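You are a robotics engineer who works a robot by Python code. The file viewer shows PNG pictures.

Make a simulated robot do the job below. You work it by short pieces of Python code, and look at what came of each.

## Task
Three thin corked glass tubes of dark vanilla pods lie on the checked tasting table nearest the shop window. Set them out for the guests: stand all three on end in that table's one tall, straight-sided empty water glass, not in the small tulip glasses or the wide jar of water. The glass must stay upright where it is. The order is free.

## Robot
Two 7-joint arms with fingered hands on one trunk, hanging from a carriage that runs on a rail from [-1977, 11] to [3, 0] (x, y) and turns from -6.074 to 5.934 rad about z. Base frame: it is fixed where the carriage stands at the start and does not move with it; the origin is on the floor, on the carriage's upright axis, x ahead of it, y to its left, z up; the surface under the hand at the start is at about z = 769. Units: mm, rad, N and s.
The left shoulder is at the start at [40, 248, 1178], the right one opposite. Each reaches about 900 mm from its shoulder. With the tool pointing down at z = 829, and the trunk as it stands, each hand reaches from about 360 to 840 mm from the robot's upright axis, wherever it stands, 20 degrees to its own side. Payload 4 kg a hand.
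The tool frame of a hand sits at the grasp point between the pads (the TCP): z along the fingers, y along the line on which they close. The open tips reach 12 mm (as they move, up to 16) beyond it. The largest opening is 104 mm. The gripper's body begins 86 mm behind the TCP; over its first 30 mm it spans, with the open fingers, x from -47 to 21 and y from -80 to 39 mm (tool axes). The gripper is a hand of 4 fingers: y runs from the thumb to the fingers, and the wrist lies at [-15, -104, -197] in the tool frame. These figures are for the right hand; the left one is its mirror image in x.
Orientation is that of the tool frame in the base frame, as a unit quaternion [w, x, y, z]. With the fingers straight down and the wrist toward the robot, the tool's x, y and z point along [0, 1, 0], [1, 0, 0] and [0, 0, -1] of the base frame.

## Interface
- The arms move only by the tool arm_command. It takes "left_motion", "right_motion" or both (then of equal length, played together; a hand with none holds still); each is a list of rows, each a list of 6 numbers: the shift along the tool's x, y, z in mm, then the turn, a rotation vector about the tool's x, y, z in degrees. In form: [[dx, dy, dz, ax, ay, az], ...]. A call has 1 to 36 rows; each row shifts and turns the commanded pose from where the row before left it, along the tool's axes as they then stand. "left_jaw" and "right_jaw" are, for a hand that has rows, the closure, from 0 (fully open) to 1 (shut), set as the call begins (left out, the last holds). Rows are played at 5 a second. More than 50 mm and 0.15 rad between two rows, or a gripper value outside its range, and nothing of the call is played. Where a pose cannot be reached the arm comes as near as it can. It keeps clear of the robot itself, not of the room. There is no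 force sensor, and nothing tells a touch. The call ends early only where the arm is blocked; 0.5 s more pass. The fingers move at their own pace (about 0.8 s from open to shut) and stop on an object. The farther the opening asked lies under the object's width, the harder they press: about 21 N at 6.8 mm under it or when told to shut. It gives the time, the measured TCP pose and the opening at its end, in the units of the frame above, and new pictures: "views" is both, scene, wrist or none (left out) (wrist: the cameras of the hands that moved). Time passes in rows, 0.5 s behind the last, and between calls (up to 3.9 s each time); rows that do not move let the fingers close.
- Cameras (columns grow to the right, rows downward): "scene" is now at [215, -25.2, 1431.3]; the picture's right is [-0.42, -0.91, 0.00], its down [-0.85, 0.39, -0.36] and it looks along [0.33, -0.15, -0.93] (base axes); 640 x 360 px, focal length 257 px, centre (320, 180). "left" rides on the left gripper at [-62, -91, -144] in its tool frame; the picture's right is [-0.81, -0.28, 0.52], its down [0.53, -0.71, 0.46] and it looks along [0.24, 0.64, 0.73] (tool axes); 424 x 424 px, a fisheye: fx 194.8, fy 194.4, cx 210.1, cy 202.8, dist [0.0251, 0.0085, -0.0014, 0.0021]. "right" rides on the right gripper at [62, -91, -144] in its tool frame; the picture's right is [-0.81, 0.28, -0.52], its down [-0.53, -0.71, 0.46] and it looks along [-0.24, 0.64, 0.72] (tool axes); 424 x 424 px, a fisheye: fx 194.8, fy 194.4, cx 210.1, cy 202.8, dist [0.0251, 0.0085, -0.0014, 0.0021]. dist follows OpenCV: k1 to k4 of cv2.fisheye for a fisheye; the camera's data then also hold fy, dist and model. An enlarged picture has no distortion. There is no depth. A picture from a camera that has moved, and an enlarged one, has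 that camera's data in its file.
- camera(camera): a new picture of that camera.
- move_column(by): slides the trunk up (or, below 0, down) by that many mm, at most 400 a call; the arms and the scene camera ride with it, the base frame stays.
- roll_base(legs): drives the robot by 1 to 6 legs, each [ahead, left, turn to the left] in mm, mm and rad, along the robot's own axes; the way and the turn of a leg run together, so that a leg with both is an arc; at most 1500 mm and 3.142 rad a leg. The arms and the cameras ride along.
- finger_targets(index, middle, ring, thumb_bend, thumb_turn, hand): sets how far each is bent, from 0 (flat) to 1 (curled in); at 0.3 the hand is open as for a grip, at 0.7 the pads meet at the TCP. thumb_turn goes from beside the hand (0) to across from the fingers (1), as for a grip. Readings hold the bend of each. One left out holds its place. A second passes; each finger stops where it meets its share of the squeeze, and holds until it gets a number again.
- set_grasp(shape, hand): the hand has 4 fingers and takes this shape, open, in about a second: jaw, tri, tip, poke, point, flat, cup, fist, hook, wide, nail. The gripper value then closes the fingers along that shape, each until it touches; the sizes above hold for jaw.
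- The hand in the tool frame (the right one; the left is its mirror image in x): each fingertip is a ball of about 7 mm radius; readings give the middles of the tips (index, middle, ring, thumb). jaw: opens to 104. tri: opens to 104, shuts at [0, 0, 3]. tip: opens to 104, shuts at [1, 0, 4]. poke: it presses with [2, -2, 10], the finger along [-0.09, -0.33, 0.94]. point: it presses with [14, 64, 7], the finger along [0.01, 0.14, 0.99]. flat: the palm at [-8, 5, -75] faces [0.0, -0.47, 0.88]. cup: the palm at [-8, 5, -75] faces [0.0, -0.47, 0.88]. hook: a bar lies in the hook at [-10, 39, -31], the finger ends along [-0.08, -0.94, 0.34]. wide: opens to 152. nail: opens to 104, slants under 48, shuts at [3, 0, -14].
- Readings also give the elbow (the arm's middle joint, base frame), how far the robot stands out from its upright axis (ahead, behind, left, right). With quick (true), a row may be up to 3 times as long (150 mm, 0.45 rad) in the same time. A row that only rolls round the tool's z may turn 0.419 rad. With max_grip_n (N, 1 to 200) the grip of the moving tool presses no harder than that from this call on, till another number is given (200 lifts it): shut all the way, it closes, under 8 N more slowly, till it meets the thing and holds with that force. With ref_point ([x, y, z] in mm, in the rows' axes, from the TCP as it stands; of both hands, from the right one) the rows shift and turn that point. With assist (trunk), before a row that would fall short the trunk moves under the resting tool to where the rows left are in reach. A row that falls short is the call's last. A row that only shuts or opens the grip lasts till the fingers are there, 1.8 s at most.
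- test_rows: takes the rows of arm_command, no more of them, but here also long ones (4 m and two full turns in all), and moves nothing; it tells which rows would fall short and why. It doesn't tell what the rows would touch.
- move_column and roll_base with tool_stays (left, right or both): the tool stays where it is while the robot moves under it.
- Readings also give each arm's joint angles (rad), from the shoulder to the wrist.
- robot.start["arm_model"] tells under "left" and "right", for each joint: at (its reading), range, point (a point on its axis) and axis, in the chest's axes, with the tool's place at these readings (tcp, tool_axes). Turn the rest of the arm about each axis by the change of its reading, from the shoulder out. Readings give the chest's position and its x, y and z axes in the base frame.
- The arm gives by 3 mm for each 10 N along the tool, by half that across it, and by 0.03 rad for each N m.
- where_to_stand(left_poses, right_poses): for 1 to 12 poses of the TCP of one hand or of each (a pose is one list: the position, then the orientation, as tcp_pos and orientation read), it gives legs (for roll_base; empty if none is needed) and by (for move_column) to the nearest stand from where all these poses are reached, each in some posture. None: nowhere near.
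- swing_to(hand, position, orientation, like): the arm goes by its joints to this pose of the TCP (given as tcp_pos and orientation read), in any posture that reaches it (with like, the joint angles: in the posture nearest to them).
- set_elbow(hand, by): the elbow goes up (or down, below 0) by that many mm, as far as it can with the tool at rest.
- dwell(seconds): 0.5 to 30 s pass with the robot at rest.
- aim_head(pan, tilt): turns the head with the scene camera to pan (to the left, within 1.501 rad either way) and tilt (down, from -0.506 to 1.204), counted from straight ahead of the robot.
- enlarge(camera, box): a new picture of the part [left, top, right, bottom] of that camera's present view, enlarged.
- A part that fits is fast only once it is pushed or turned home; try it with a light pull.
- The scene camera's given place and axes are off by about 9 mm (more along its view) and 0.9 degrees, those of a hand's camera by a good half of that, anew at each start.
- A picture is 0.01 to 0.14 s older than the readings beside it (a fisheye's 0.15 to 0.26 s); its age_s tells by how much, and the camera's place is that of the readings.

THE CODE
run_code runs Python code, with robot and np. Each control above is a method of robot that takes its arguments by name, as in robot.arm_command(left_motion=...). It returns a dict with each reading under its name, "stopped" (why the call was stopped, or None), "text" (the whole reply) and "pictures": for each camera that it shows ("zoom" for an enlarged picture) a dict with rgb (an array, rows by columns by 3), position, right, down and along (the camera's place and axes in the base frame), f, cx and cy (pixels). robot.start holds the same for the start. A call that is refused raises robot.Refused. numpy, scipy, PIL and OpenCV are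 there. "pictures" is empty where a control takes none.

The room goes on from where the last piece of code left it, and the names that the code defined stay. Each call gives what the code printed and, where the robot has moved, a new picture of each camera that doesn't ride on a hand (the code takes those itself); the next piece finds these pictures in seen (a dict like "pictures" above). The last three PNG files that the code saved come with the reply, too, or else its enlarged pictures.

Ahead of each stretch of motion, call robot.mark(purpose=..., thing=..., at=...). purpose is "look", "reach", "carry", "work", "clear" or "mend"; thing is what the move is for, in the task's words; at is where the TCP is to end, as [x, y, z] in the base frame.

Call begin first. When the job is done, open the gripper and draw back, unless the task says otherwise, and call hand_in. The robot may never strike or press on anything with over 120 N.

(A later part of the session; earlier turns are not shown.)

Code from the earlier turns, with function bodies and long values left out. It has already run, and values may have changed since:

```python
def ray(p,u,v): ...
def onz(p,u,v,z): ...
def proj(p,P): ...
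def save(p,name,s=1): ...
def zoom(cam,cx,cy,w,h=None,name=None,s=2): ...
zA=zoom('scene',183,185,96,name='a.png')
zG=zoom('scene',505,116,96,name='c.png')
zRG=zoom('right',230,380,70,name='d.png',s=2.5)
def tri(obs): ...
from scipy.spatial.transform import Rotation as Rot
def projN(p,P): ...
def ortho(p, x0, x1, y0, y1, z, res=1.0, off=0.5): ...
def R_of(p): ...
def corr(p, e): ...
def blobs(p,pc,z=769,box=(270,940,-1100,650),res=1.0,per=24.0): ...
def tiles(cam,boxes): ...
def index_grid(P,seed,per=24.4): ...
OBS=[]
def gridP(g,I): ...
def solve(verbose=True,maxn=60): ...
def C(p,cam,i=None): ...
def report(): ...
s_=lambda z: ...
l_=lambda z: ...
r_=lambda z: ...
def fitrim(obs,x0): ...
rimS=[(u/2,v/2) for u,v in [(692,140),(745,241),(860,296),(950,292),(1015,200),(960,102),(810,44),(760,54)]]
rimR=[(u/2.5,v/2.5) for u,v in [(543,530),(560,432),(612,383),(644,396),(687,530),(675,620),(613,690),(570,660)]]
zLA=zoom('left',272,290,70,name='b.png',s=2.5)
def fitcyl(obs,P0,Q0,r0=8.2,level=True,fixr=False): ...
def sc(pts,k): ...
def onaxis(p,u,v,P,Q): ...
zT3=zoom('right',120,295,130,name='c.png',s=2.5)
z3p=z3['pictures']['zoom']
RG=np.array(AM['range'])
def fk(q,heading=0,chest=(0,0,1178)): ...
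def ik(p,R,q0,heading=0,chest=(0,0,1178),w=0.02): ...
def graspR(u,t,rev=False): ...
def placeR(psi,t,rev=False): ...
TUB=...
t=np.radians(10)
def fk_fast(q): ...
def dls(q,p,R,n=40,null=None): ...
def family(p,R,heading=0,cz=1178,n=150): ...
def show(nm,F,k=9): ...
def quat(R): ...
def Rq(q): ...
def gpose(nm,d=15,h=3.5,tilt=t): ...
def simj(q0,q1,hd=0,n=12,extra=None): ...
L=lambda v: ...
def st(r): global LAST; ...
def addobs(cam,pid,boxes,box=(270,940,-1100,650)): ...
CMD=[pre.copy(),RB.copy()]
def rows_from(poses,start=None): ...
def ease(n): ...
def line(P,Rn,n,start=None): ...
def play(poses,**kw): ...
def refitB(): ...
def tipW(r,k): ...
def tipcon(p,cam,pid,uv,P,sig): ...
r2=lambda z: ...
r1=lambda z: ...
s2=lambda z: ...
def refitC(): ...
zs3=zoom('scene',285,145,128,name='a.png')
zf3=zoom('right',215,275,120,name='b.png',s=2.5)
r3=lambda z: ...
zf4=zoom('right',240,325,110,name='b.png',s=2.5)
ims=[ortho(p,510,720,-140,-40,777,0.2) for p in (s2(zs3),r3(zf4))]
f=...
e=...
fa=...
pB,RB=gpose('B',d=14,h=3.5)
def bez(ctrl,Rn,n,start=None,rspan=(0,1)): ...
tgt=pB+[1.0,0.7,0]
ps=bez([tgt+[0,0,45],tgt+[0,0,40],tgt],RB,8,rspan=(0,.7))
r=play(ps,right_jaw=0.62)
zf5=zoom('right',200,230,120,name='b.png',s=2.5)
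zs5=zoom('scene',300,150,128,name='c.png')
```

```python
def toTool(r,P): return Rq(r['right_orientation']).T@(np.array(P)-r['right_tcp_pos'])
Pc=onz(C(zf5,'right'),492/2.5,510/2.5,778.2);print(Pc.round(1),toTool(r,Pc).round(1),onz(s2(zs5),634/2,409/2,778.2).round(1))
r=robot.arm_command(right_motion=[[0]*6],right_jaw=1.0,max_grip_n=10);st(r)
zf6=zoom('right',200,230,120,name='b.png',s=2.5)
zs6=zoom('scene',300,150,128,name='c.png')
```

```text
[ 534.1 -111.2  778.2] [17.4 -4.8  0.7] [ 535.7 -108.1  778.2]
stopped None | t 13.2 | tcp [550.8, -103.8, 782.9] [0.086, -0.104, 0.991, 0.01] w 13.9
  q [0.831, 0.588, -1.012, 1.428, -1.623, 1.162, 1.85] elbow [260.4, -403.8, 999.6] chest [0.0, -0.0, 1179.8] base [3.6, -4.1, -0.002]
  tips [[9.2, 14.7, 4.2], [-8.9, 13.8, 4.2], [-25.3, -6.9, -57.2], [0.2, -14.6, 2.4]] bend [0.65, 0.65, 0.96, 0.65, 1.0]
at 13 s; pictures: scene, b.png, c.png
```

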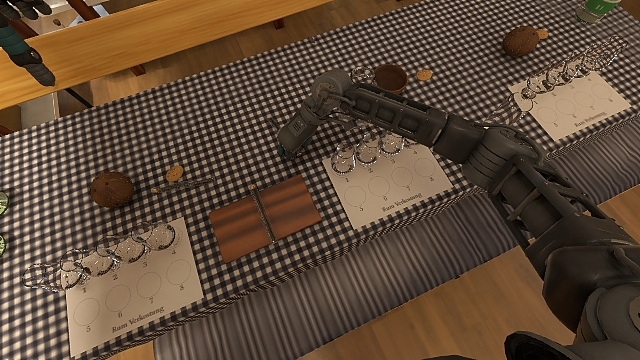

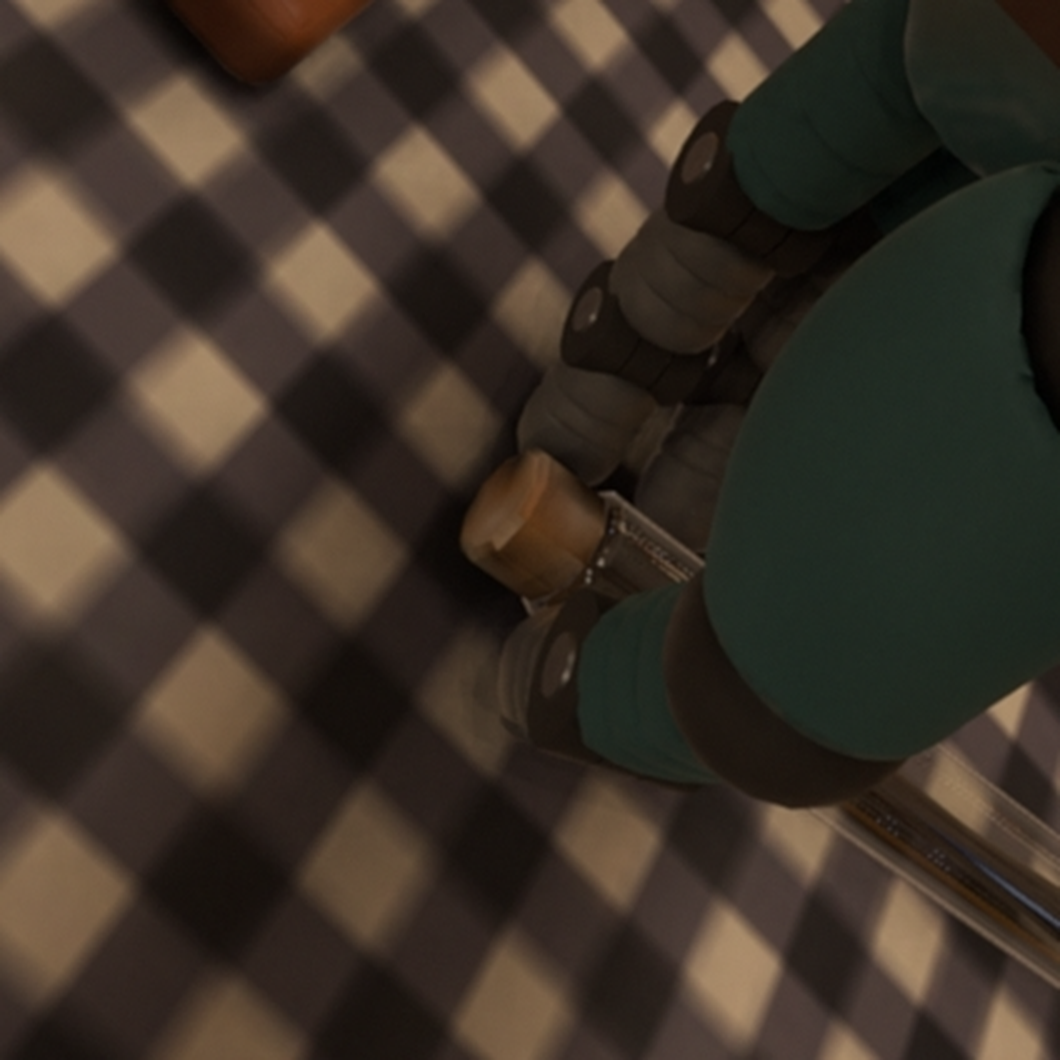

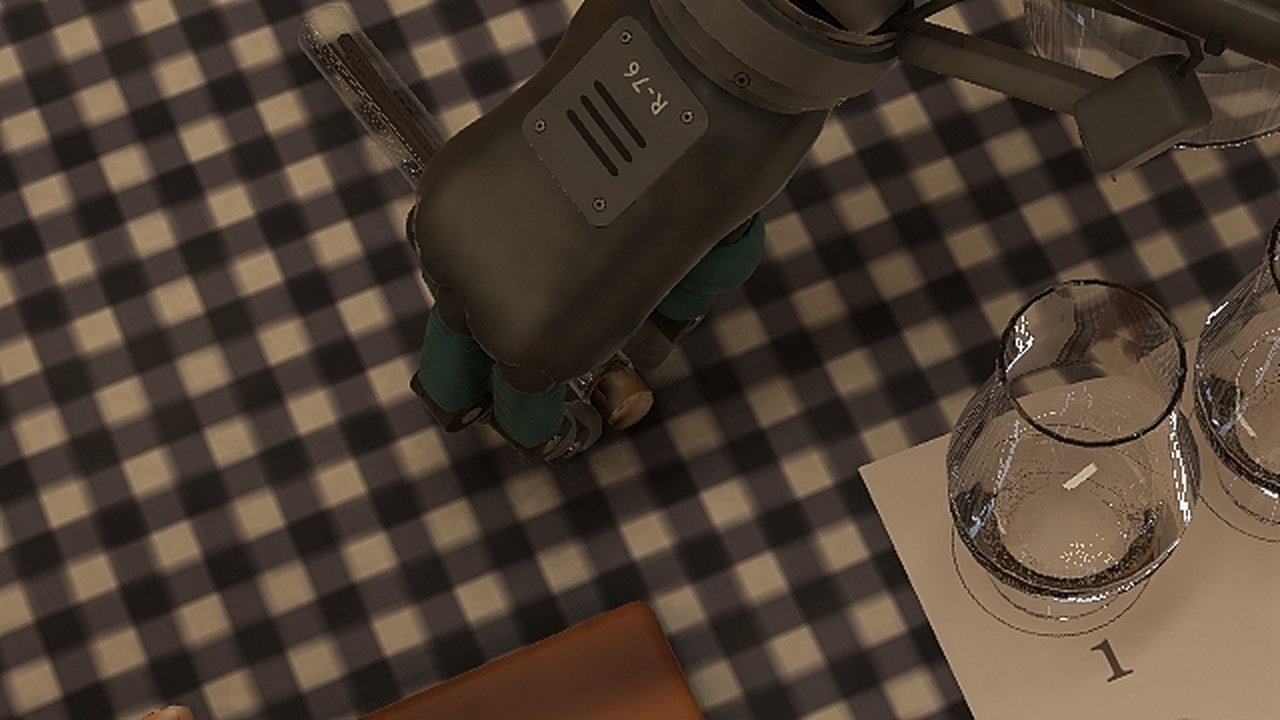

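```python
GL=np.array([373.5,-632.3,906.6])
TUBE_T=(toTool(r,TUB['B'][0]+[0.5,0,0]),toTool(r,TUB['B'][1]+[0.5,0,0]));print(np.round(TUBE_T,1))
OBST=[(449,-197,881,34),(447,-268,881,34),(445,-339,881,34),(442,-410,881,34),(590,-313,937,55),(462,275,881,34),(463,346,881,34),(464,417,881,34),(373.5,-632.3,907,30),(435,-830,881,34),(630,362,872,60),(640,-440,830,60)]
def clear(p,R,tube=True):
    pts=[(h,rr) for h,rr in [([0,-40,0],15),([0,40,-10],20),([-20,0,-86],45),([-20,-50,-100],40),([-15,-80,-160],45),([62,-98,-153],22),([-15,-104,-197],55)]]
    if tube:pts+=[(TUBE_T[0]+(TUBE_T[1]-TUBE_T[0])*s,9) for s in np.linspace(0,1,7)]
    best=1e9
    for h,rr in pts:
        W=p+R@np.array(h,float)
        for x,y,z,ro in OBST:
            d=np.hypot(max(0,np.hypot(W[0]-x,W[1]-y)-ro),max(0,W[2]-z))-rr;best=min(best,d)
    return round(best)
for psi in (-10,0,12):
    Rp=placeR(np.radians(psi),t);hov=np.array([GL[0],GL[1],1080.])
    p0=CMD[0]
    ps=bez([p0+[0,0,230],[450,-400,1120],hov],Rp,22,rspan=(0.1,0.95))
    print(psi,[clear(*x) for x in ps]);a=np.array(rows_from(ps));print(np.linalg.norm(a[:,:3],axis=1).max(),np.linalg.norm(a[:,3:],axis=1).max())
    print(robot.test_rows(right_motion=rows_from(ps+line(hov-[0,0,155],Rp,5,start=ps[-1])))['text'])
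    show('hov',[o for o in family(hov,Rp,n=60) if o[0]>0.25 and o[2][2]<1150],8)
```

```text
[[  16.4   -0.8    1.9]
 [-140.1   -0.8   29.3]]
-10 [25, 41, 54, 64, 53, 55, 55, 61, 72, 68, 56, 41, 38, 55, 68, 65, 69, 89, 52, 28, 24, 21]
41.33830762157117 11.283886426333867
right hand would fall short: row 17, 18, 19, 20, 21, 22, 23, 24, 25, 26, 27 (row 17: joint 4 at its end (1 is at the shoulder); short by 13.0 mm and 0.07 rad; another posture of the arm reaches the last pose; with assist the robot looks for a place from which the rows are in reach)
right fingertips at the last pose, as now bent (base frame): [[377.0, -647.0, 933.0], [374.0, -645.0, 915.0], [315.0, -615.0, 910.0], [379.0, -618.0, 924.0]]
hov 0
0 [25, 41, 54, 64, 53, 55, 56, 63, 74, 71, 63, 49, 45, 59, 70, 66, 69, 91, 53, 28, 24, 21]
41.33830762157118 11.76616585585463
right hand would fall short: row 16, 17, 18, 19, 20, 21, 22, 23, 24, 25, 26, 27 (row 16: joint 4 at its end (1 is at the shoulder); short by 16.0 mm and 0.087 rad; another posture of the arm reaches the last pose; with assist the robot looks for a place from which the rows are in reach)
right fingertips at the last pose, as now bent (base frame): [[379.0, -646.0, 933.0], [376.0, -645.0, 916.0], [313.0, -625.0, 911.0], [376.0, -617.0, 925.0]]
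hov 0
12 [25, 41, 54, 51, 43, 43, 52, 24, 18, 25, 30, 59, 97, 96, 100, 98, 72, 52, 37, 28, 24, 21]
41.33830762157117 12.346613791785453
every row is in reach
right fingertips at the last pose, as now bent (base frame): [[382.0, -645.0, 933.0], [379.0, -644.0, 915.0], [313.0, -638.0, 910.0], [373.0, -617.0, 925.0]]
hov 21
    0.28 [ 0.06  0.15  1.22  2.23  0.84 -1.19  0.92] [  71. -325.  863.]
    0.28 [ 0.08  0.14  1.22  2.23 -2.3   1.2  -2.23] [  76. -323.  863.]
    0.28 [-0.03  0.18  1.19  2.23  0.87 -1.12  0.98] [  43. -335.  864.]
    0.28 [ 0.25  0.09  1.27  2.23 -2.36  1.32 -2.35] [ 127. -306.  869.]
    0.28 [ 0.25  0.08  1.27  2.23 -2.36  1.32 -2.36] [ 129. -305.  870.]
    0.28 [-0.26  0.28  1.14  2.23 -2.23  0.94 -1.99] [ -25. -365.  881.]
    0.28 [ 0.4   0.04  1.33  2.23 -2.43  1.42 -2.46] [ 173. -292.  884.]
    0.28 [-0.4   0.34  1.13  2.23  0.93 -0.83  1.26] [ -64. -384.  901.]
    0.28 [ 0.6   0.    1.4   2.23 -2.52  1.54 -2.61] [ 227. -279.  913.]
    0.28 [ 0.8  -0.02  1.49  2.23  0.51 -1.64  0.37] [ 274. -272.  953.]
    0.28 [ 0.9  -0.03  1.53  2.23  0.45 -1.68  0.29] [ 296. -270.  977.]
at 13 s; pictures: scene
```

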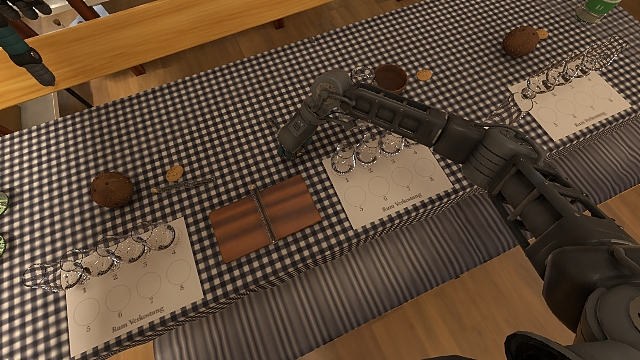

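```python
def solveq(p,R,q,hd=0,cz=1180):
    H=Rot.from_euler('z',hd).as_matrix();q,e,_=dls(np.array(q,float),H.T@(p-[0,0,cz]),H.T@R);return q
def jpath(qa,qb,hd=0,cz=1180,n=200):
    return [fk(qa+(qb-qa)*s,hd,(0,0,cz))[:2] for s in np.linspace(0,1,n)]
qn=np.array(LAST['right_joint angles'])
PSI=np.radians(12);Rp=placeR(PSI,t);hov=np.array([GL[0],GL[1],1080.])
lift=CMD[0]+[0,0,150]
qa=solveq(lift,CMD[1],qn);print(qa.round(2))
for qb0 in ([0.08,0.14,1.22,2.23,-2.3,1.2,-2.23],[-0.4,0.34,1.13,2.23,-2.21,0.83,-1.88],[0.06,0.15,1.22,2.23,0.84,-1.19,0.92],[-0.4,0.34,1.13,2.23,0.93,-0.83,1.26]):
    qb=solveq(hov,Rp,qb0);J=jpath(qa,qb,n=15)
    print(qb.round(2),'rot',round(sum(np.degrees(Rot.from_matrix(J[i][1].T@J[i+1][1]).magnitude()) for i in range(14))),'len',round(sum(np.linalg.norm(J[i][0]-J[i+1][0]) for i in range(14))))
    for p,R in J[::2]:print('   ',p.round(0),'tip',(p+R@TUBE_T[1]).round(0),'z',R[:,2].round(2),clear(p,R))
```

```text
[ 1.01  0.65 -0.93  1.6  -1.54  1.36  2.06]
[ 0.08  0.14  1.22  2.23 -2.3   1.19 -2.24] rot 266 len 856
    [ 550. -104.  932.] tip [690. -75. 927.] z [ 0.17  0.04 -0.98] 86
    [ 596.  -88. 1011.] tip [ 693.  -17. 1087.] z [ 0.63  0.31 -0.71] 135
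    [ 630. -119. 1098.] tip [ 649.  -36. 1213.] z [ 0.86  0.46 -0.22] 163
    [ 640. -198. 1169.] tip [ 593.  -99. 1261.] z [0.84 0.47 0.25] 180
    [ 620. -308. 1201.] tip [ 560. -182. 1229.] z [0.72 0.47 0.51] 177
    [ 570. -426. 1190.] tip [ 549. -293. 1142.] z [0.7  0.51 0.5 ] 184
    [ 489. -537. 1143.] tip [ 510. -451. 1031.] z [0.84 0.47 0.26] 131
    [ 373. -632. 1080.] tip [ 378. -631.  937.] z [ 0.96  0.2  -0.17] 21
[-0.4   0.34  1.12  2.23 -2.22  0.82 -1.89] rot 256 len 737
    [ 550. -104.  932.] tip [690. -75. 927.] z [ 0.17  0.04 -0.98] 86
    [588. -95. 971.] tip [ 697.  -32. 1040.] z [ 0.58  0.29 -0.76] 103
    [ 623. -132. 1019.] tip [ 670.  -60. 1134.] z [ 0.85  0.4  -0.34] 88
    [ 639. -215. 1058.] tip [ 625. -125. 1169.] z [0.93 0.36 0.09] 88
    [ 620. -326. 1079.] tip [ 582. -202. 1139.] z [0.87 0.32 0.37] 72
    [ 565. -442. 1081.] tip [ 549. -301. 1061.] z [0.83 0.37 0.43] 113
    [ 480. -546. 1076.] tip [ 495. -447.  974.] z [0.89 0.4  0.22] 88
    [ 373. -632. 1080.] tip [ 378. -631.  937.] z [ 0.96  0.2  -0.17] 21
[ 0.06  0.14  1.22  2.23  0.84 -1.18  0.91] rot 216 len 1199
    [ 550. -104.  932.] tip [690. -75. 927.] z [ 0.17  0.04 -0.98] 86
    [ 562.  -21. 1097.] tip [ 700.   -8. 1134.] z [ 0.33  0.66 -0.67] 184
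    [ 580.  -78. 1271.] tip [ 711. -119. 1311.] z [ 0.52  0.85 -0.11] 209
    [ 594. -241. 1365.] tip [ 710. -325. 1360.] z [0.72 0.63 0.3 ] 220
    [ 586. -428. 1349.] tip [ 677. -516. 1282.] z [0.88 0.29 0.38] 234
    [ 545. -567. 1261.] tip [ 605. -626. 1146.] z [0.97 0.08 0.22] 219
    [ 471. -633. 1158.] tip [ 502. -655. 1020.] z [1.   0.07 0.  ] 142
    [ 373. -632. 1080.] tip [ 378. -631.  937.] z [ 0.96  0.2  -0.17] 21
[-0.4   0.34  1.13  2.23  0.93 -0.83  1.26] rot 203 len 1008
    [ 550. -104.  932.] tip [690. -75. 927.] z [ 0.17  0.04 -0.98] 86
    [ 545.  -31. 1048.] tip [ 687.  -15. 1066.] z [ 0.22  0.63 -0.74] 147
    [ 565.  -76. 1177.] tip [ 706.  -98. 1190.] z [ 0.37  0.89 -0.27] 143
    [ 589. -212. 1248.] tip [ 719. -269. 1224.] z [0.6  0.79 0.13] 140
    [ 588. -380. 1242.] tip [ 691. -446. 1168.] z [0.81 0.52 0.27] 164
    [ 544. -522. 1185.] tip [ 614. -571. 1070.] z [0.94 0.28 0.2 ] 154
    [ 467. -607. 1120.] tip [ 503. -629.  984.] z [0.98 0.17 0.02] 117
    [ 373. -632. 1080.] tip [ 378. -631.  937.] z [ 0.96  0.2  -0.17] 21
at 13 s; pictures: none, as the robot has not moved
```

```python
from math import comb
def trap(n,a=3,b=4):
    v=np.minimum(1,np.minimum((np.arange(n)+1)/(a+1),(n-np.arange(n))/(b+1)));return np.cumsum(v)/v.sum()
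def smooth(s,a,b,e=0.12):
    # ramp from 0 at a to 1 at b with rounded ends
    S=np.linspace(0,1,201);v=np.minimum(1,np.minimum(S/e+.02,(1-S)/e+.02));c=np.cumsum(v);c=(c-c[0])/(c[-1]-c[0])
    return np.interp((s-a)/(b-a),S,c)
def path(ctrl,Rn,n,start=None,rspan=(0,1),axis_sign=None,a=3,b=4):
    p,R=start or CMD;Pc=np.array([p]+[np.array(c,float) for c in ctrl]);w=Rot.from_matrix(Rn@R.T).as_rotvec()
    if axis_sign is not None and np.sign(w[2])!=axis_sign: w=w-2*np.pi*w/np.linalg.norm(w)
    k=len(Pc)-1;S=np.linspace(0,1,600);B=sum(comb(k,i)*((1-S)**(k-i)*S**i)[:,None]*Pc[i] for i in range(k+1))
    al=np.r_[0,np.cumsum(np.linalg.norm(np.diff(B,axis=0),axis=1))];al/=al[-1];out=[]
    for i,s in enumerate(trap(n,a,b)):
        P=np.array([np.interp(s,al,B[:,j]) for j in range(3)])
        out.append((P,Rot.from_rotvec(w*smooth((i+1)/n,*rspan)).as_matrix()@R))
    return out
def track(ps,q,hd=0,every=2,tube=True):
    q=np.array(q,float)
    for i,(p,R) in enumerate(ps):
        q=solveq(p,R,q,hd);m=np.min(np.minimum(q-RG[:,0],RG[:,1]-q))
        if i%every==0 or i==len(ps)-1:print(i+1,p.round(0),'tip',(p+R@TUBE_T[1]).round(0),'q',q.round(2),'m',round(m,2),'elb',fk(q,hd)[2][3].round(0),clear(p,R,tube))
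    a=np.array(rows_from(ps));print('max',np.linalg.norm(a[:,:3],axis=1).max(),np.linalg.norm(a[:,3:],axis=1).max())
p0=CMD[0]
ps=path([p0+[0,0,290],[640,-480,1110],hov],Rp,28,rspan=(0.1,1.0),axis_sign=1)
track(ps,qn)
print(robot.test_rows(right_motion=rows_from(ps+line(hov-[0,0,155],Rp,5,start=ps[-1])))['text'])
```

```text
1 [ 550. -104.  789.] tip [690. -75. 785.] q [ 0.84  0.6  -1.01  1.44 -1.62  1.17  1.86] m 0.84 elb [ 261. -409. 1000.] 18
3 [ 550. -108.  828.] tip [691. -79. 823.] q [ 0.88  0.62 -0.99  1.5  -1.6   1.22  1.92] m 0.78 elb [ 265. -417. 1013.] 45
5 [ 554. -124.  887.] tip [691. -83. 882.] q [ 1.    0.64 -0.99  1.53 -1.59  1.38  1.92] m 0.63 elb [ 281. -421. 1043.] 69
7 [ 558. -154.  941.] tip [686. -89. 931.] q [ 1.16  0.62 -1.03  1.52 -1.6   1.61  1.82] m 0.4 elb [ 302. -416. 1080.] 57
9 [ 563. -196.  986.] tip [ 675. -110.  966.] q [ 1.29  0.63 -1.09  1.52 -1.64  1.8   1.66] m 0.2 elb [ 311. -418. 1114.] 60
11 [ 564. -247. 1021.] tip [ 659. -145.  987.] q [ 1.38  0.68 -1.15  1.56 -1.71  1.95  1.45] m 0.06 elb [ 307. -431. 1139.] 65
13 [ 562. -302. 1047.] tip [ 638. -192.  997.] q [ 1.45  0.78 -1.21  1.66 -1.82  2.03  1.22] m -0.02 elb [ 290. -457. 1158.] 71
15 [ 555. -361. 1067.] tip [ 610. -249.  997.] q [ 1.49  0.93 -1.28  1.81 -1.97  2.04  0.97] m -0.03 elb [ 257. -491. 1169.] 52
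17 [ 540. -419. 1079.] tip [ 578. -314.  990.] q [ 1.51  1.13 -1.34  1.99 -2.15  1.97  0.7 ] m 0.04 elb [ 204. -530. 1176.] 44
19 [ 518. -476. 1086.] tip [ 539. -384.  979.] q [ 1.51  1.39 -1.4   2.17 -2.35  1.8   0.44] m 0.21 elb [ 129. -562. 1178.] 44
21 [ 487. -530. 1088.] tip [ 497. -457.  966.] q [ 1.47  1.69 -1.46  2.31 -2.57  1.5   0.22] m 0.2 elb [  31. -574. 1183.] 84
23 [ 447. -577. 1087.] tip [ 450. -528.  952.] q [ 1.41  2.01 -1.54  2.37 -2.81  1.08  0.09] m 0.05 elb [ -69. -555. 1197.] 100
25 [ 405. -612. 1083.] tip [ 406. -590.  942.] q [ 1.42  2.26 -1.68  2.32 -3.15  0.63  0.08] m -0.29 elb [-140. -519. 1203.] 33
27 [ 379. -629. 1081.] tip [ 383. -625.  938.] q [ 1.54  2.37 -1.8   2.24 -3.42  0.34  0.11] m -0.56 elb [-172. -496. 1177.] 22
28 [ 374. -632. 1080.] tip [ 378. -631.  937.] q [ 1.57  2.39 -1.82  2.23 -3.46  0.3   0.11] m -0.6 elb [-177. -492. 1170.] 21
max 30.88562934259436 8.074111985130294
right hand would fall short: row 31, 32, 33 (row 31: joint 2, 5 at its end (1 is at the shoulder); short by 11.0 mm and 0.017 rad; another posture of the arm reaches the last pose; with assist the robot looks for a place from which the rows are in reach)
right fingertips at the last pose, as now bent (base frame): [[382.0, -644.0, 933.0], [378.0, -644.0, 915.0], [313.0, -638.0, 910.0], [373.0, -617.0, 924.0]]
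at 13 s; pictures: scene
```

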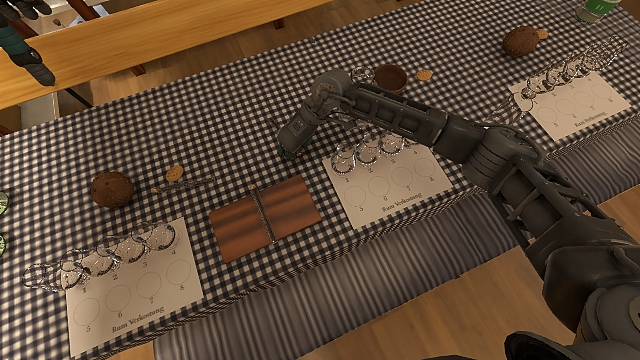

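```python
for c in ([p0+[0,0,290],[600,-480,1110],hov],[p0+[0,0,330],[520,-450,1110],hov]):
    ps=path(c,Rp,28,rspan=(0.1,1.0),axis_sign=-1)
    track(ps,qn,every=3)
    print(robot.test_rows(right_motion=rows_from(ps+line(hov-[0,0,155],Rp,5,start=ps[-1])))['text'])
r_t=robot.test_rows(right_motion=rows_from(ps));print({k:v for k,v in r_t.items() if k not in('pictures',)})
```

```text
1 [ 550. -104.  789.] tip [690. -75. 785.] q [ 0.84  0.6  -1.01  1.44 -1.62  1.17  1.86] m 0.84 elb [ 261. -409. 1000.] 18
4 [ 551. -114.  857.] tip [692. -89. 852.] q [ 0.89  0.66 -0.95  1.54 -1.57  1.24  1.96] m 0.77 elb [ 263. -427. 1021.] 56
7 [ 554. -153.  939.] tip [ 696. -162.  929.] q [ 0.81  0.83 -0.76  1.67 -1.37  1.13  2.13] m 0.84 elb [ 226. -473. 1033.] 54
10 [ 554. -218. 1002.] tip [ 687. -263.  975.] q [ 0.61  1.04 -0.52  1.77 -1.12  0.92  2.24] m 0.75 elb [ 164. -520. 1047.] 37
13 [ 548. -297. 1046.] tip [ 661. -369.  994.] q [ 0.2   1.24 -0.16  1.83 -0.74  0.66  2.22] m 0.68 elb [  91. -554. 1077.] 57
16 [ 533. -383. 1072.] tip [ 618. -465.  991.] q [-0.44  1.19  0.47  1.89 -0.54  0.49  2.28] m 0.62 elb [  20. -555. 1070.] 97
19 [ 504. -469. 1085.] tip [ 560. -543.  977.] q [-0.73  1.02  0.78  1.96 -0.54  0.33  2.53] m 0.42 elb [ -45. -536. 1051.] 134
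22 [ 460. -548. 1088.] tip [ 489. -600.  958.] q [-1.01  0.89  1.01  2.05 -0.48  0.1   2.77] m 0.14 elb [-107. -517. 1068.] 94
25 [ 402. -610. 1084.] tip [ 412. -628.  942.] q [-1.33  0.79  1.21  2.17 -0.3  -0.16  2.97] m -0.18 elb [-161. -498. 1118.] 27
28 [ 374. -632. 1080.] tip [ 378. -631.  937.] q [-1.48  0.73  1.29  2.23 -0.15 -0.29  3.04] m -0.33 elb [-179. -488. 1150.] 21
max 30.40292116265767 8.073411792098511
every row is in reach
right fingertips at the last pose, as now bent (base frame): [[382.0, -645.0, 933.0], [379.0, -645.0, 915.0], [313.0, -638.0, 910.0], [373.0, -617.0, 925.0]]
1 [ 550. -104.  789.] tip [690. -75. 785.] q [ 0.84  0.6  -1.01  1.44 -1.62  1.17  1.86] m 0.84 elb [ 261. -409. 1000.] 18
4 [ 549. -111.  857.] tip [690. -86. 852.] q [ 0.89  0.66 -0.96  1.55 -1.57  1.24  1.97] m 0.77 elb [ 263. -426. 1021.] 58
7 [ 545. -142.  942.] tip [ 688. -151.  932.] q [ 0.81  0.83 -0.76  1.71 -1.39  1.12  2.17] m 0.8 elb [ 226. -473. 1032.] 62
10 [ 537. -199. 1011.] tip [ 670. -245.  984.] q [ 0.6   1.06 -0.52  1.86 -1.15  0.87  2.31] m 0.65 elb [ 158. -525. 1052.] 56
13 [ 522. -276. 1057.] tip [ 635. -347. 1005.] q [ 0.02  1.33 -0.03  1.97 -0.68  0.56  2.23] m 0.54 elb [  72. -563. 1100.] 59
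16 [ 501. -361. 1082.] tip [ 586. -442. 1001.] q [-0.63  1.14  0.65  2.04 -0.62  0.45  2.38] m 0.47 elb [ -10. -551. 1068.] 89
19 [ 473. -447. 1092.] tip [ 529. -521.  983.] q [-0.85  0.94  0.89  2.1  -0.62  0.3   2.61] m 0.3 elb [ -76. -525. 1050.] 139
22 [ 437. -530. 1091.] tip [ 466. -582.  961.] q [-1.08  0.82  1.06  2.15 -0.54  0.09  2.83] m 0.08 elb [-130. -504. 1069.] 84
25 [ 395. -603. 1084.] tip [ 405. -621.  943.] q [-1.36  0.76  1.22  2.2  -0.35 -0.16  3.02] m -0.21 elb [-168. -492. 1122.] 27
28 [ 374. -632. 1080.] tip [ 378. -631.  937.] q [-1.51  0.74  1.3   2.23 -0.19 -0.29  3.09] m -0.35 elb [-179. -489. 1155.] 21
max 30.300154595913302 8.073411792098511
every row is in reach
right fingertips at the last pose, as now bent (base frame): [[382.0, -645.0, 934.0], [379.0, -645.0, 916.0], [313.0, -638.0, 911.0], [374.0, -617.0, 925.0]]
{'stopped': None, 'text': 'every row is in reach\nright fingertips at the last pose, as now bent (base frame): [[382.0, -645.0, 1089.0], [379.0, -645.0, 1071.0], [313.0, -638.0, 1066.0], [373.0, -617.0, 1080.0]]', 'every row is in reach': '', 'right fingertips at the last pose, as now bent (base frame)': [[382.0, -645.0, 1089.0], [379.0, -645.0, 1071.0], [313.0, -638.0, 1066.0], [373.0, -617.0, 1080.0]]}
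at 13 s; pictures: scene
```

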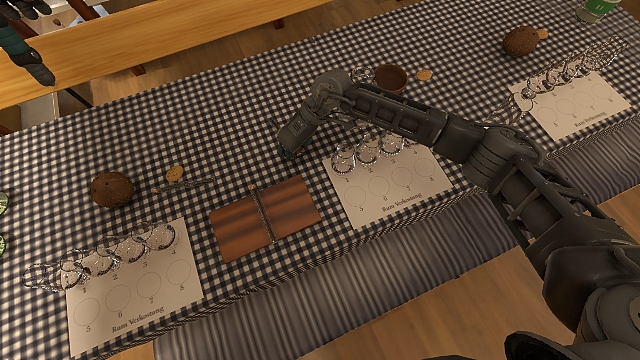

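```python
PSI=np.radians(50);Rp=placeR(PSI,t)
hov=np.array([GL[0]+10,GL[1]-1,1078.])
ps=path([p0+[0,0,330],[520,-450,1110],hov],Rp,26,rspan=(0.1,1.0),axis_sign=-1)
track(ps,qn,every=3)
print(robot.test_rows(right_motion=rows_from(ps+line(hov-[0,0,155],Rp,5,start=ps[-1])))['text'])
show('hov',[o for o in family(hov,Rp,n=60) if o[0]>0.2 and o[1][4]>-1 and o[1][5]<0],8)
```

```text
1 [ 550. -104.  790.] tip [690. -75. 785.] q [ 0.84  0.6  -1.01  1.44 -1.62  1.17  1.86] m 0.84 elb [ 261. -409. 1001.] 19
4 [ 549. -112.  863.] tip [690. -88. 857.] q [ 0.9   0.66 -0.95  1.55 -1.56  1.25  1.98] m 0.76 elb [ 264. -427. 1023.] 60
7 [ 545. -149.  954.] tip [ 686. -156.  931.] q [ 0.87  0.81 -0.77  1.65 -1.35  1.22  2.2 ] m 0.78 elb [ 238. -468. 1040.] 65
10 [ 534. -216. 1024.] tip [ 664. -251.  976.] q [ 0.74  1.01 -0.56  1.71 -1.09  1.12  2.38] m 0.63 elb [ 184. -515. 1059.] 47
13 [ 517. -303. 1067.] tip [ 626. -355.  990.] q [ 0.42  1.28 -0.3   1.74 -0.72  0.97  2.42] m 0.59 elb [ 108. -557. 1098.] 44
16 [ 493. -397. 1087.] tip [ 574. -452.  983.] q [-0.32  1.25  0.47  1.73 -0.61  0.95  2.58] m 0.42 elb [  38. -560. 1084.] 88
19 [ 461. -490. 1092.] tip [ 512. -535.  966.] q [-0.55  1.06  0.81  1.7  -0.69  0.96  2.87] m 0.14 elb [ -15. -542. 1048.] 129
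22 [ 419. -578. 1086.] tip [ 441. -601.  946.] q [-0.73  0.93  1.03  1.66 -0.73  0.93  3.14] m -0.13 elb [ -63. -524. 1039.] 50
25 [ 387. -628. 1079.] tip [ 391. -626.  936.] q [-0.88  0.85  1.16  1.69 -0.77  0.83  3.39] m -0.39 elb [-101. -511. 1046.] 20
26 [ 384. -633. 1078.] tip [ 386. -629.  935.] q [-0.9   0.84  1.17  1.69 -0.77  0.83  3.41] m -0.41 elb [-104. -510. 1047.] 19
max 32.85505549639182 7.408633107572327
every row is in reach
right fingertips at the last pose, as now bent (base frame): [[397.0, -638.0, 931.0], [395.0, -639.0, 913.0], [339.0, -675.0, 908.0], [373.0, -621.0, 922.0]]
hov 11
    0.57 [-0.03  0.56  1.2   1.69  1.58 -1.44  0.55] [  44. -444.  918.]
    0.74 [-0.23  0.63  1.16  1.69  1.74 -1.27  0.53] [  -5. -462.  936.]
    0.77 [-0.38  0.68  1.15  1.69  1.87 -1.15  0.5 ] [ -36. -474.  956.]
    0.69 [-0.46  0.71  1.14  1.69  1.94 -1.1   0.48] [ -50. -480.  967.]
    0.2 [ 2.47  2.37 -1.99  1.69  2.13 -0.96  0.4 ] [ -81. -496. 1004.]
    0.4 [-0.75  0.8   1.15  1.69  2.21 -0.91  0.36] [ -91. -501. 1019.]
    0.27 [-0.89  0.84  1.17  1.69  2.35 -0.84  0.28] [-103. -509. 1045.]
    0.29 [ 2.17  2.28 -1.96  1.69  2.44 -0.8   0.22] [-109. -514. 1061.]
    0.29 [ 2.16  2.27 -1.95  1.69  2.46 -0.8   0.21] [-110. -514. 1064.]
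    0.3 [ 2.14  2.27 -1.95  1.69  2.49 -0.79  0.2 ] [-111. -515. 1069.]
    0.22 [ 2.    2.23 -1.92  1.69  2.65 -0.74  0.09] [-117. -522. 1095.]
at 13 s; pictures: scene
```

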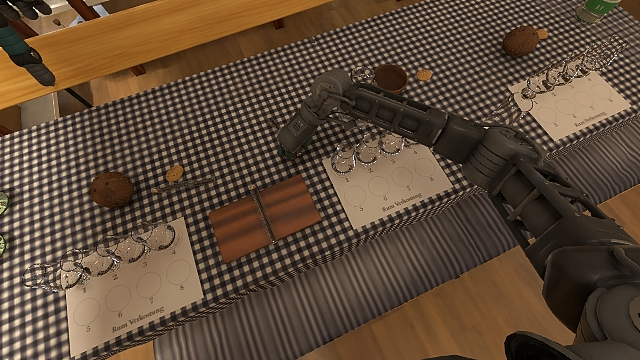

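```python
pC,RC=gpose('C',d=14)
def seq(psi1,psi2):
    R1=placeR(np.radians(psi1),t);R2=placeR(np.radians(psi2),t)
    a=path([p0+[0,0,330],[520,-450,1110],hov],R1,26,rspan=(0.1,1.0),axis_sign=-1)
    S=a[2::3]+[a[-1]];S.append((hov-[0,0,155],R1));S.append((hov-[0,0,100]-R1[:,2]*40,R1));n1=len(S)
    b=path([S[-1][0]+[0,50,120],pC+[0,-50,330],pC+[0,0,50]],RC,20,start=S[-1],rspan=(0.1,0.9))
    S+=b[2::3]+[b[-1]];S.append((pC,RC));n2=len(S)
    c=path([pC+[0,0,330],[480,-450,1110],hov],R2,20,start=S[-1],rspan=(0.1,1))
    S+=c[2::3]+[c[-1]];S.append((hov-[0,0,155],R2))
    print(psi1,psi2,n1,n2,len(S),robot.test_rows(right_motion=rows_from(S))['text'].split('\n')[0])
for a_,b_ in((12,5),(25,5),(35,5),(50,5),(50,-5),(60,10)):seq(a_,b_)
```

```text
12 5 11 19 27 right hand would fall short: row 13, 14, 15, 16, 17, 18, 19, 20, 21, 22, 23, 24, 25 (row 13: joint 4 at its end (1 is at the shoulder); short by 102.0 mm and 0.209 rad; another posture of the arm reaches the last pose; with assist the robot looks for a place from which the rows are in reach)
25 5 11 19 27 right hand would fall short: row 13, 14, 15, 16, 17, 18, 19, 20, 21, 22, 23, 24, 25 (row 13: joint 4 at its end (1 is at the shoulder); short by 56.0 mm and 0.122 rad; another posture of the arm reaches the last pose; with assist the robot looks for a place from which the rows are in reach)
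35 5 11 19 27 right hand would fall short: row 13, 14, 15, 16, 17, 18, 19, 20, 21, 22, 23, 24, 25 (row 13: joint 2, 4 at its end (1 is at the shoulder); short by 19.0 mm and 0.035 rad; another posture of the arm reaches the last pose; with assist the robot looks for a place from which the rows are in reach)
50 5 11 19 27 right hand would fall short: row 14, 15, 16, 17, 18, 19, 20, 21, 22, 23, 24, 25 (row 14: joint 2, 4 at its end (1 is at the shoulder); short by 113.0 mm and 0.279 rad; another posture of the arm reaches the last pose; with assist the robot looks for a place from which the rows are in reach)
50 -5 11 19 27 right hand would fall short: row 14, 15, 16, 17, 18, 19, 20, 21, 22, 23, 24, 25 (row 14: joint 2, 4 at its end (1 is at the shoulder); short by 113.0 mm and 0.279 rad; another posture of the arm reaches the last pose; with assist the robot looks for a place from which the rows are in reach)
60 10 11 19 27 right hand would fall short: row 14, 15, 16, 17, 18, 19, 20, 24, 25, 26, 27 (row 14: joint 4 at its end (1 is at the shoulder); short by 74.0 mm and 0.192 rad; another posture of the arm reaches the last pose; with assist the robot looks for a place from which the rows are in reach)
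at 13 s; pictures: scene
```

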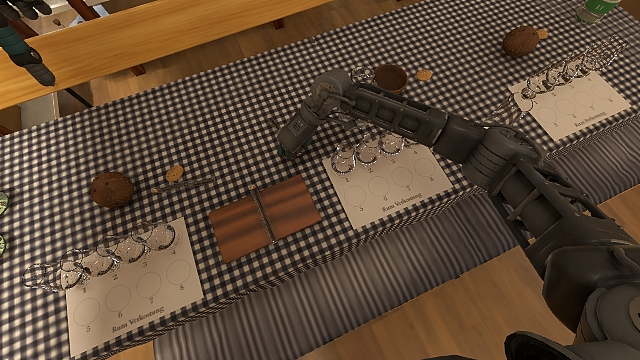

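```python
WR=np.array([-15,-104,-197.])
def wd(ps,hd=0,cz=1180):
    S=Rot.from_euler('z',hd).as_matrix()@[40,-248.3,0]+[0,0,cz];return [round(np.linalg.norm(p+R@WR-S)) for p,R in ps]
def seq(psi1,psi2,v=False):
    R1=placeR(np.radians(psi1),t);R2=placeR(np.radians(psi2),t)
    a=path([p0+[0,0,330],[560,-480,1110],hov],R1,26,rspan=(0.1,1.0),axis_sign=-1)
    S=a[2::3]+[a[-1]];S.append((hov-[0,0,155],R1));S.append((hov-[0,0,110]-R1[:,2]*15,R1));n1=len(S)
    b=path([S[-1][0]+[150,0,110],pC+[60,-150,250],pC+[0,0,50]],RC,20,start=S[-1],rspan=(0.05,0.8))
    S+=b[1::2];S.append((pC,RC));n2=len(S)
    c=path([pC+[0,0,300],[620,-600,1110],hov],R2,20,start=S[-1],rspan=(0.15,1))
    S+=c[1::2];S.append((hov-[0,0,155],R2))
    print(psi1,psi2,n1,n2,len(S),robot.test_rows(right_motion=rows_from(S))['text'].split('\n')[0][:200])
    if v:print(wd(S))
for a_,b_ in((12,5),(25,5),(35,5),(50,5),(50,-5),(60,10)):seq(a_,b_,True)
```

```text
12 5 11 22 33 every row is in reach
[535, 501, 467, 443, 426, 410, 393, 365, 359, 422, 395, 386, 342, 312, 323, 372, 443, 524, 586, 613, 624, 637, 625, 587, 518, 448, 389, 349, 334, 340, 341, 339, 406]
25 5 11 22 33 every row is in reach
[535, 506, 480, 463, 452, 443, 432, 408, 402, 459, 438, 427, 371, 325, 322, 365, 437, 521, 586, 613, 624, 637, 625, 587, 518, 448, 389, 349, 334, 340, 341, 339, 406]
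35 5 11 22 33 every row is in reach
[536, 510, 489, 478, 473, 470, 464, 444, 438, 492, 475, 463, 399, 341, 327, 362, 433, 519, 586, 613, 624, 637, 625, 587, 518, 448, 389, 349, 334, 340, 341, 339, 406]
50 5 11 22 33 every row is in reach
[536, 515, 503, 500, 504, 509, 512, 500, 495, 543, 532, 520, 447, 373, 340, 362, 429, 517, 586, 613, 624, 637, 625, 587, 518, 448, 389, 349, 334, 340, 341, 339, 406]
50 -5 11 22 33 every row is in reach
[536, 515, 503, 500, 504, 509, 512, 500, 495, 543, 532, 520, 447, 373, 340, 362, 429, 517, 586, 613, 624, 637, 625, 588, 522, 456, 398, 356, 336, 333, 325, 318, 388]
60 10 11 22 33 right hand would fall short: row 18, 19, 20, 21, 22, 23, 24, 25, 26 (row 18: joint 1, 2 at its end (1 is at the shoulder); short by 66.0 mm and 0.192 rad; another posture of the arm reaches the last p
[536, 518, 512, 514, 524, 535, 543, 536, 533, 578, 569, 558, 481, 398, 352, 365, 427, 516, 586, 613, 624, 637, 625, 587, 516, 445, 385, 346, 334, 347, 353, 353, 417]
at 13 s; pictures: scene
```

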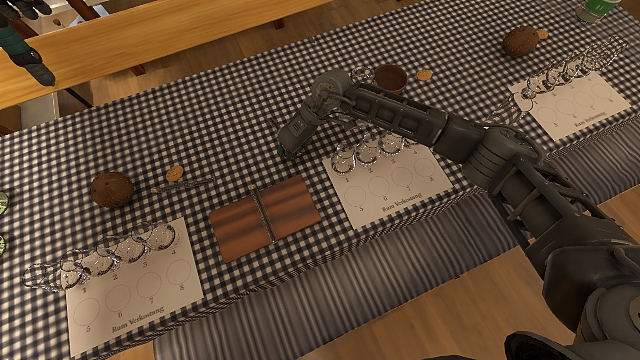

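```python
PSI=np.radians(45);Rp=placeR(PSI,t)
hov=np.array([384.,-635.,1075.])
ps=path([p0+[0,0,330],[560,-480,1110],hov],Rp,26,rspan=(0.1,1.0),axis_sign=-1)
print([clear(*x) for x in ps])
tx=robot.test_rows(right_motion=rows_from(ps+line(hov-[0,0,155],Rp,4,start=ps[-1])))['text'];print(tx)
assert tx.startswith('every')
robot.mark(purpose='carry',thing='first vanilla tube to the tall glass',at=[387.,-635.,925.])
r=play(ps)
w=robot.camera(camera='right')['pictures']['right'];save(w,'a.png',2.5)
zs7=zoom('scene',530,85,200,name='c.png')
```

```text
[19, 30, 47, 59, 57, 59, 60, 51, 51, 47, 44, 45, 48, 58, 76, 100, 125, 144, 145, 116, 84, 53, 30, 19, 17, 16]
every row is in reach
right fingertips at the last pose, as now bent (base frame): [[398.0, -641.0, 928.0], [395.0, -643.0, 911.0], [336.0, -673.0, 905.0], [375.0, -623.0, 920.0]]
stopped None | t 19.0 | tcp [384.5, -636.5, 1075.8] [-0.245, 0.709, 0.293, 0.593] w 12.1
  q [0.447, 2.199, -1.356, 1.758, 1.154, 0.918, 2.119] elbow [-25.5, -529.4, 1330.8] chest [-0.5, -0.1, 1179.6] base [3.6, -4.1, -0.002]
  tips [[9.5, 12.9, 3.3], [-8.9, 13.8, 4.2], [-25.0, -5.0, -64.9], [0.2, -14.6, 2.4]] bend [0.65, 0.66, 1.0, 0.65, 1.0]
  meas-cmd [ 0.5 -1.5  0.8] [-0.13  0.13 -0.1 ]
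at 19 s; pictures: scene, a.png, c.png
```

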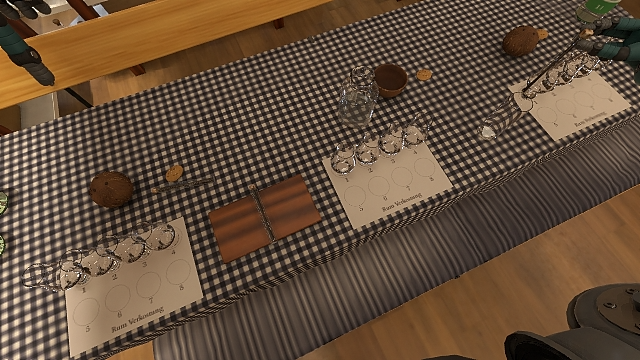

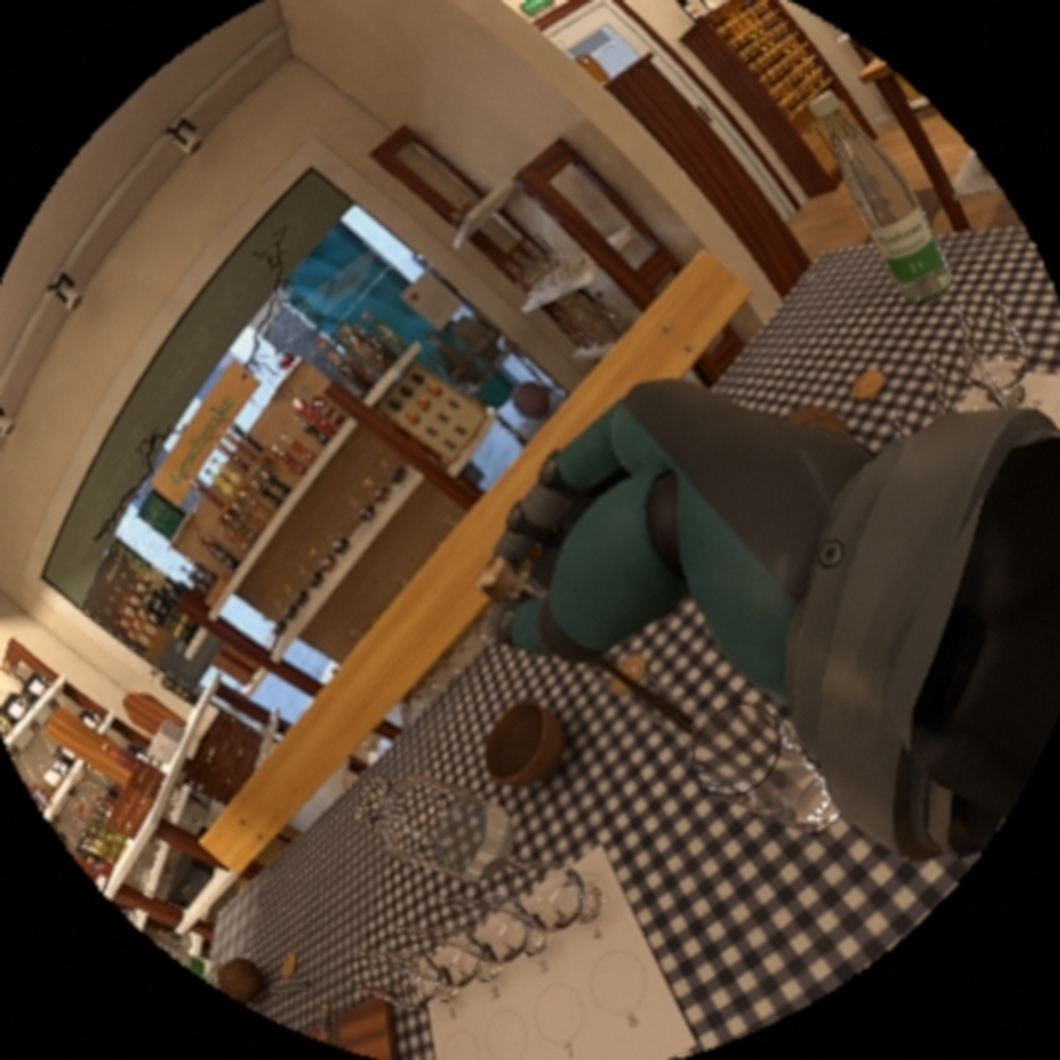

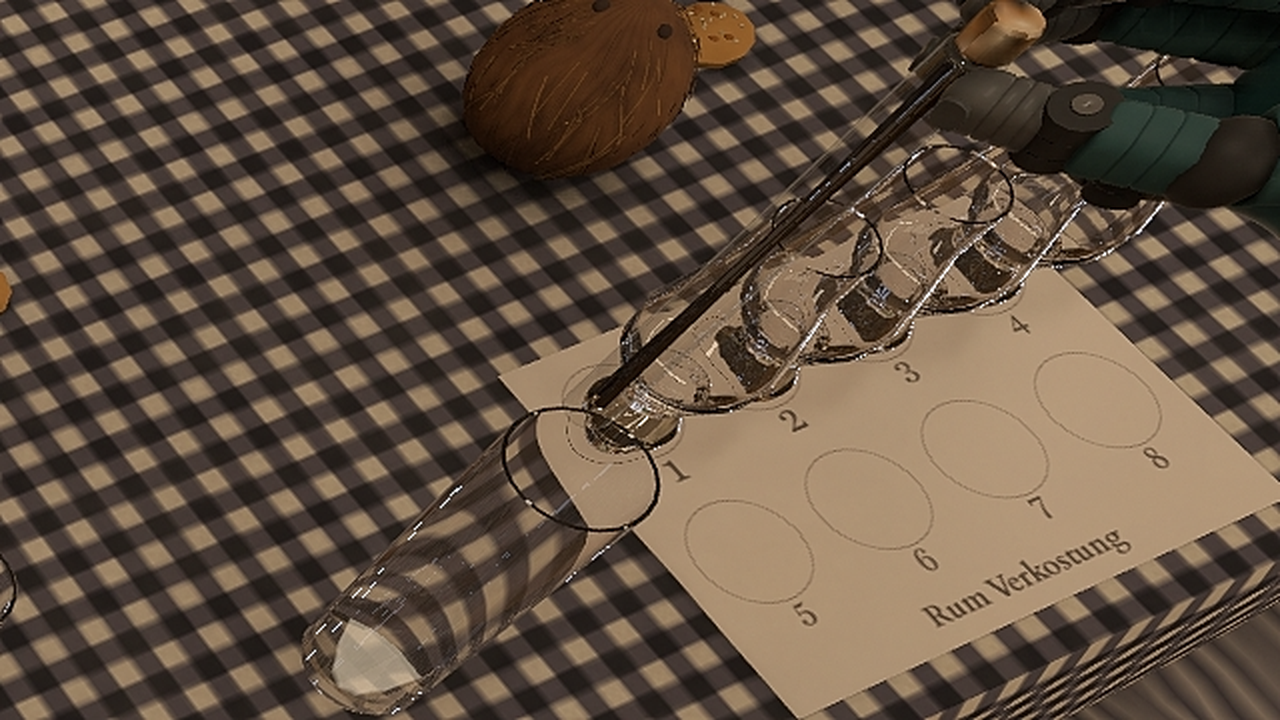

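```python
T4=addobs('right','right4',[[250,300,350,400],[200,240,300,340],[130,280,220,370],[300,100,400,180]],box=(270,940,-1250,100))
TS4=addobs('scene','scene4',[[400,20,613,140],[250,40,463,160]])
solve()
r4=lambda z:C(z,'right','right4');s4=lambda z:C(z,'scene','scene4')
za=zoom('right',290,295,84,name='a.png',s=2.5)
zb=zoom('right',235,255,110,name='b.png',s=2.5)
zc=zoom('scene',545,72,144,name='c.png')
```

```text
[(62, [-4.1, -2.9]), (99, [-6.0, -2.6]), (134, [-4.9, -4.5]), (97, [-7.8, 1.0])]
[(229, [0.0, -0.1]), (305, [-0.4, 0.7])]
g [576.763 -98.799 766.151  -0.036  24.429  24.425] sd [0.509 0.461 0.675 0.001 0.03  0.03 ]
scene [-0.1 -0.2  9.6] [-0.37 -0.12  0.77] sd [0.6 0.6 0.9]
left [-3.3  0.8  5.3] [0.13 0.27 0.19] sd [0.9 0.8 0.9]
right [ 2.4  2.1 -9.3] [-0.17 -0.16  0.52] sd [0.3 0.3 0.7]
  left0 [-0.1  0.   0.1] [0.02 0.04 0.03]
  right0 [-0.4 -0.5 -0.1] [0.07 0.05 0.07]
  right1 [ 0.5 -0.2 -1.2] [-0.22 -0.11 -0.03]
  right3 [-1.   0.5  1. ] [ 0.13 -0.08  0.16]
  right4 [-0.8 -0.2  0.2] [ 0.07 -0.13 -0.1 ]
  scene0 [-0.7  1.   0.1] [0.04 0.02 0.01]
  scene2 [-0.1 -0.3 -0.4] [-0.04  0.01 -0.02]
  scene4 [ 0.8 -0.8  0.4] [-0.02 -0.04  0.04]
rms mm [0.73, 0.74, 0.6, 0.66, 0.5, 0.57, 0.65, 0.77, 0.99, 1.0, 0.56, 0.76, 0.68, 0.68, 0.72, 0.4, 0.49, 0.46, 0.58, 0.36, 0.45, 0.59, 0.64, 0.37, 0.69, 0.56, 0.41, 0.73, 0.73, 0.82, 0.55, 0.42, 0.6]
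at 19 s; pictures: a.png, b.png, c.png
```

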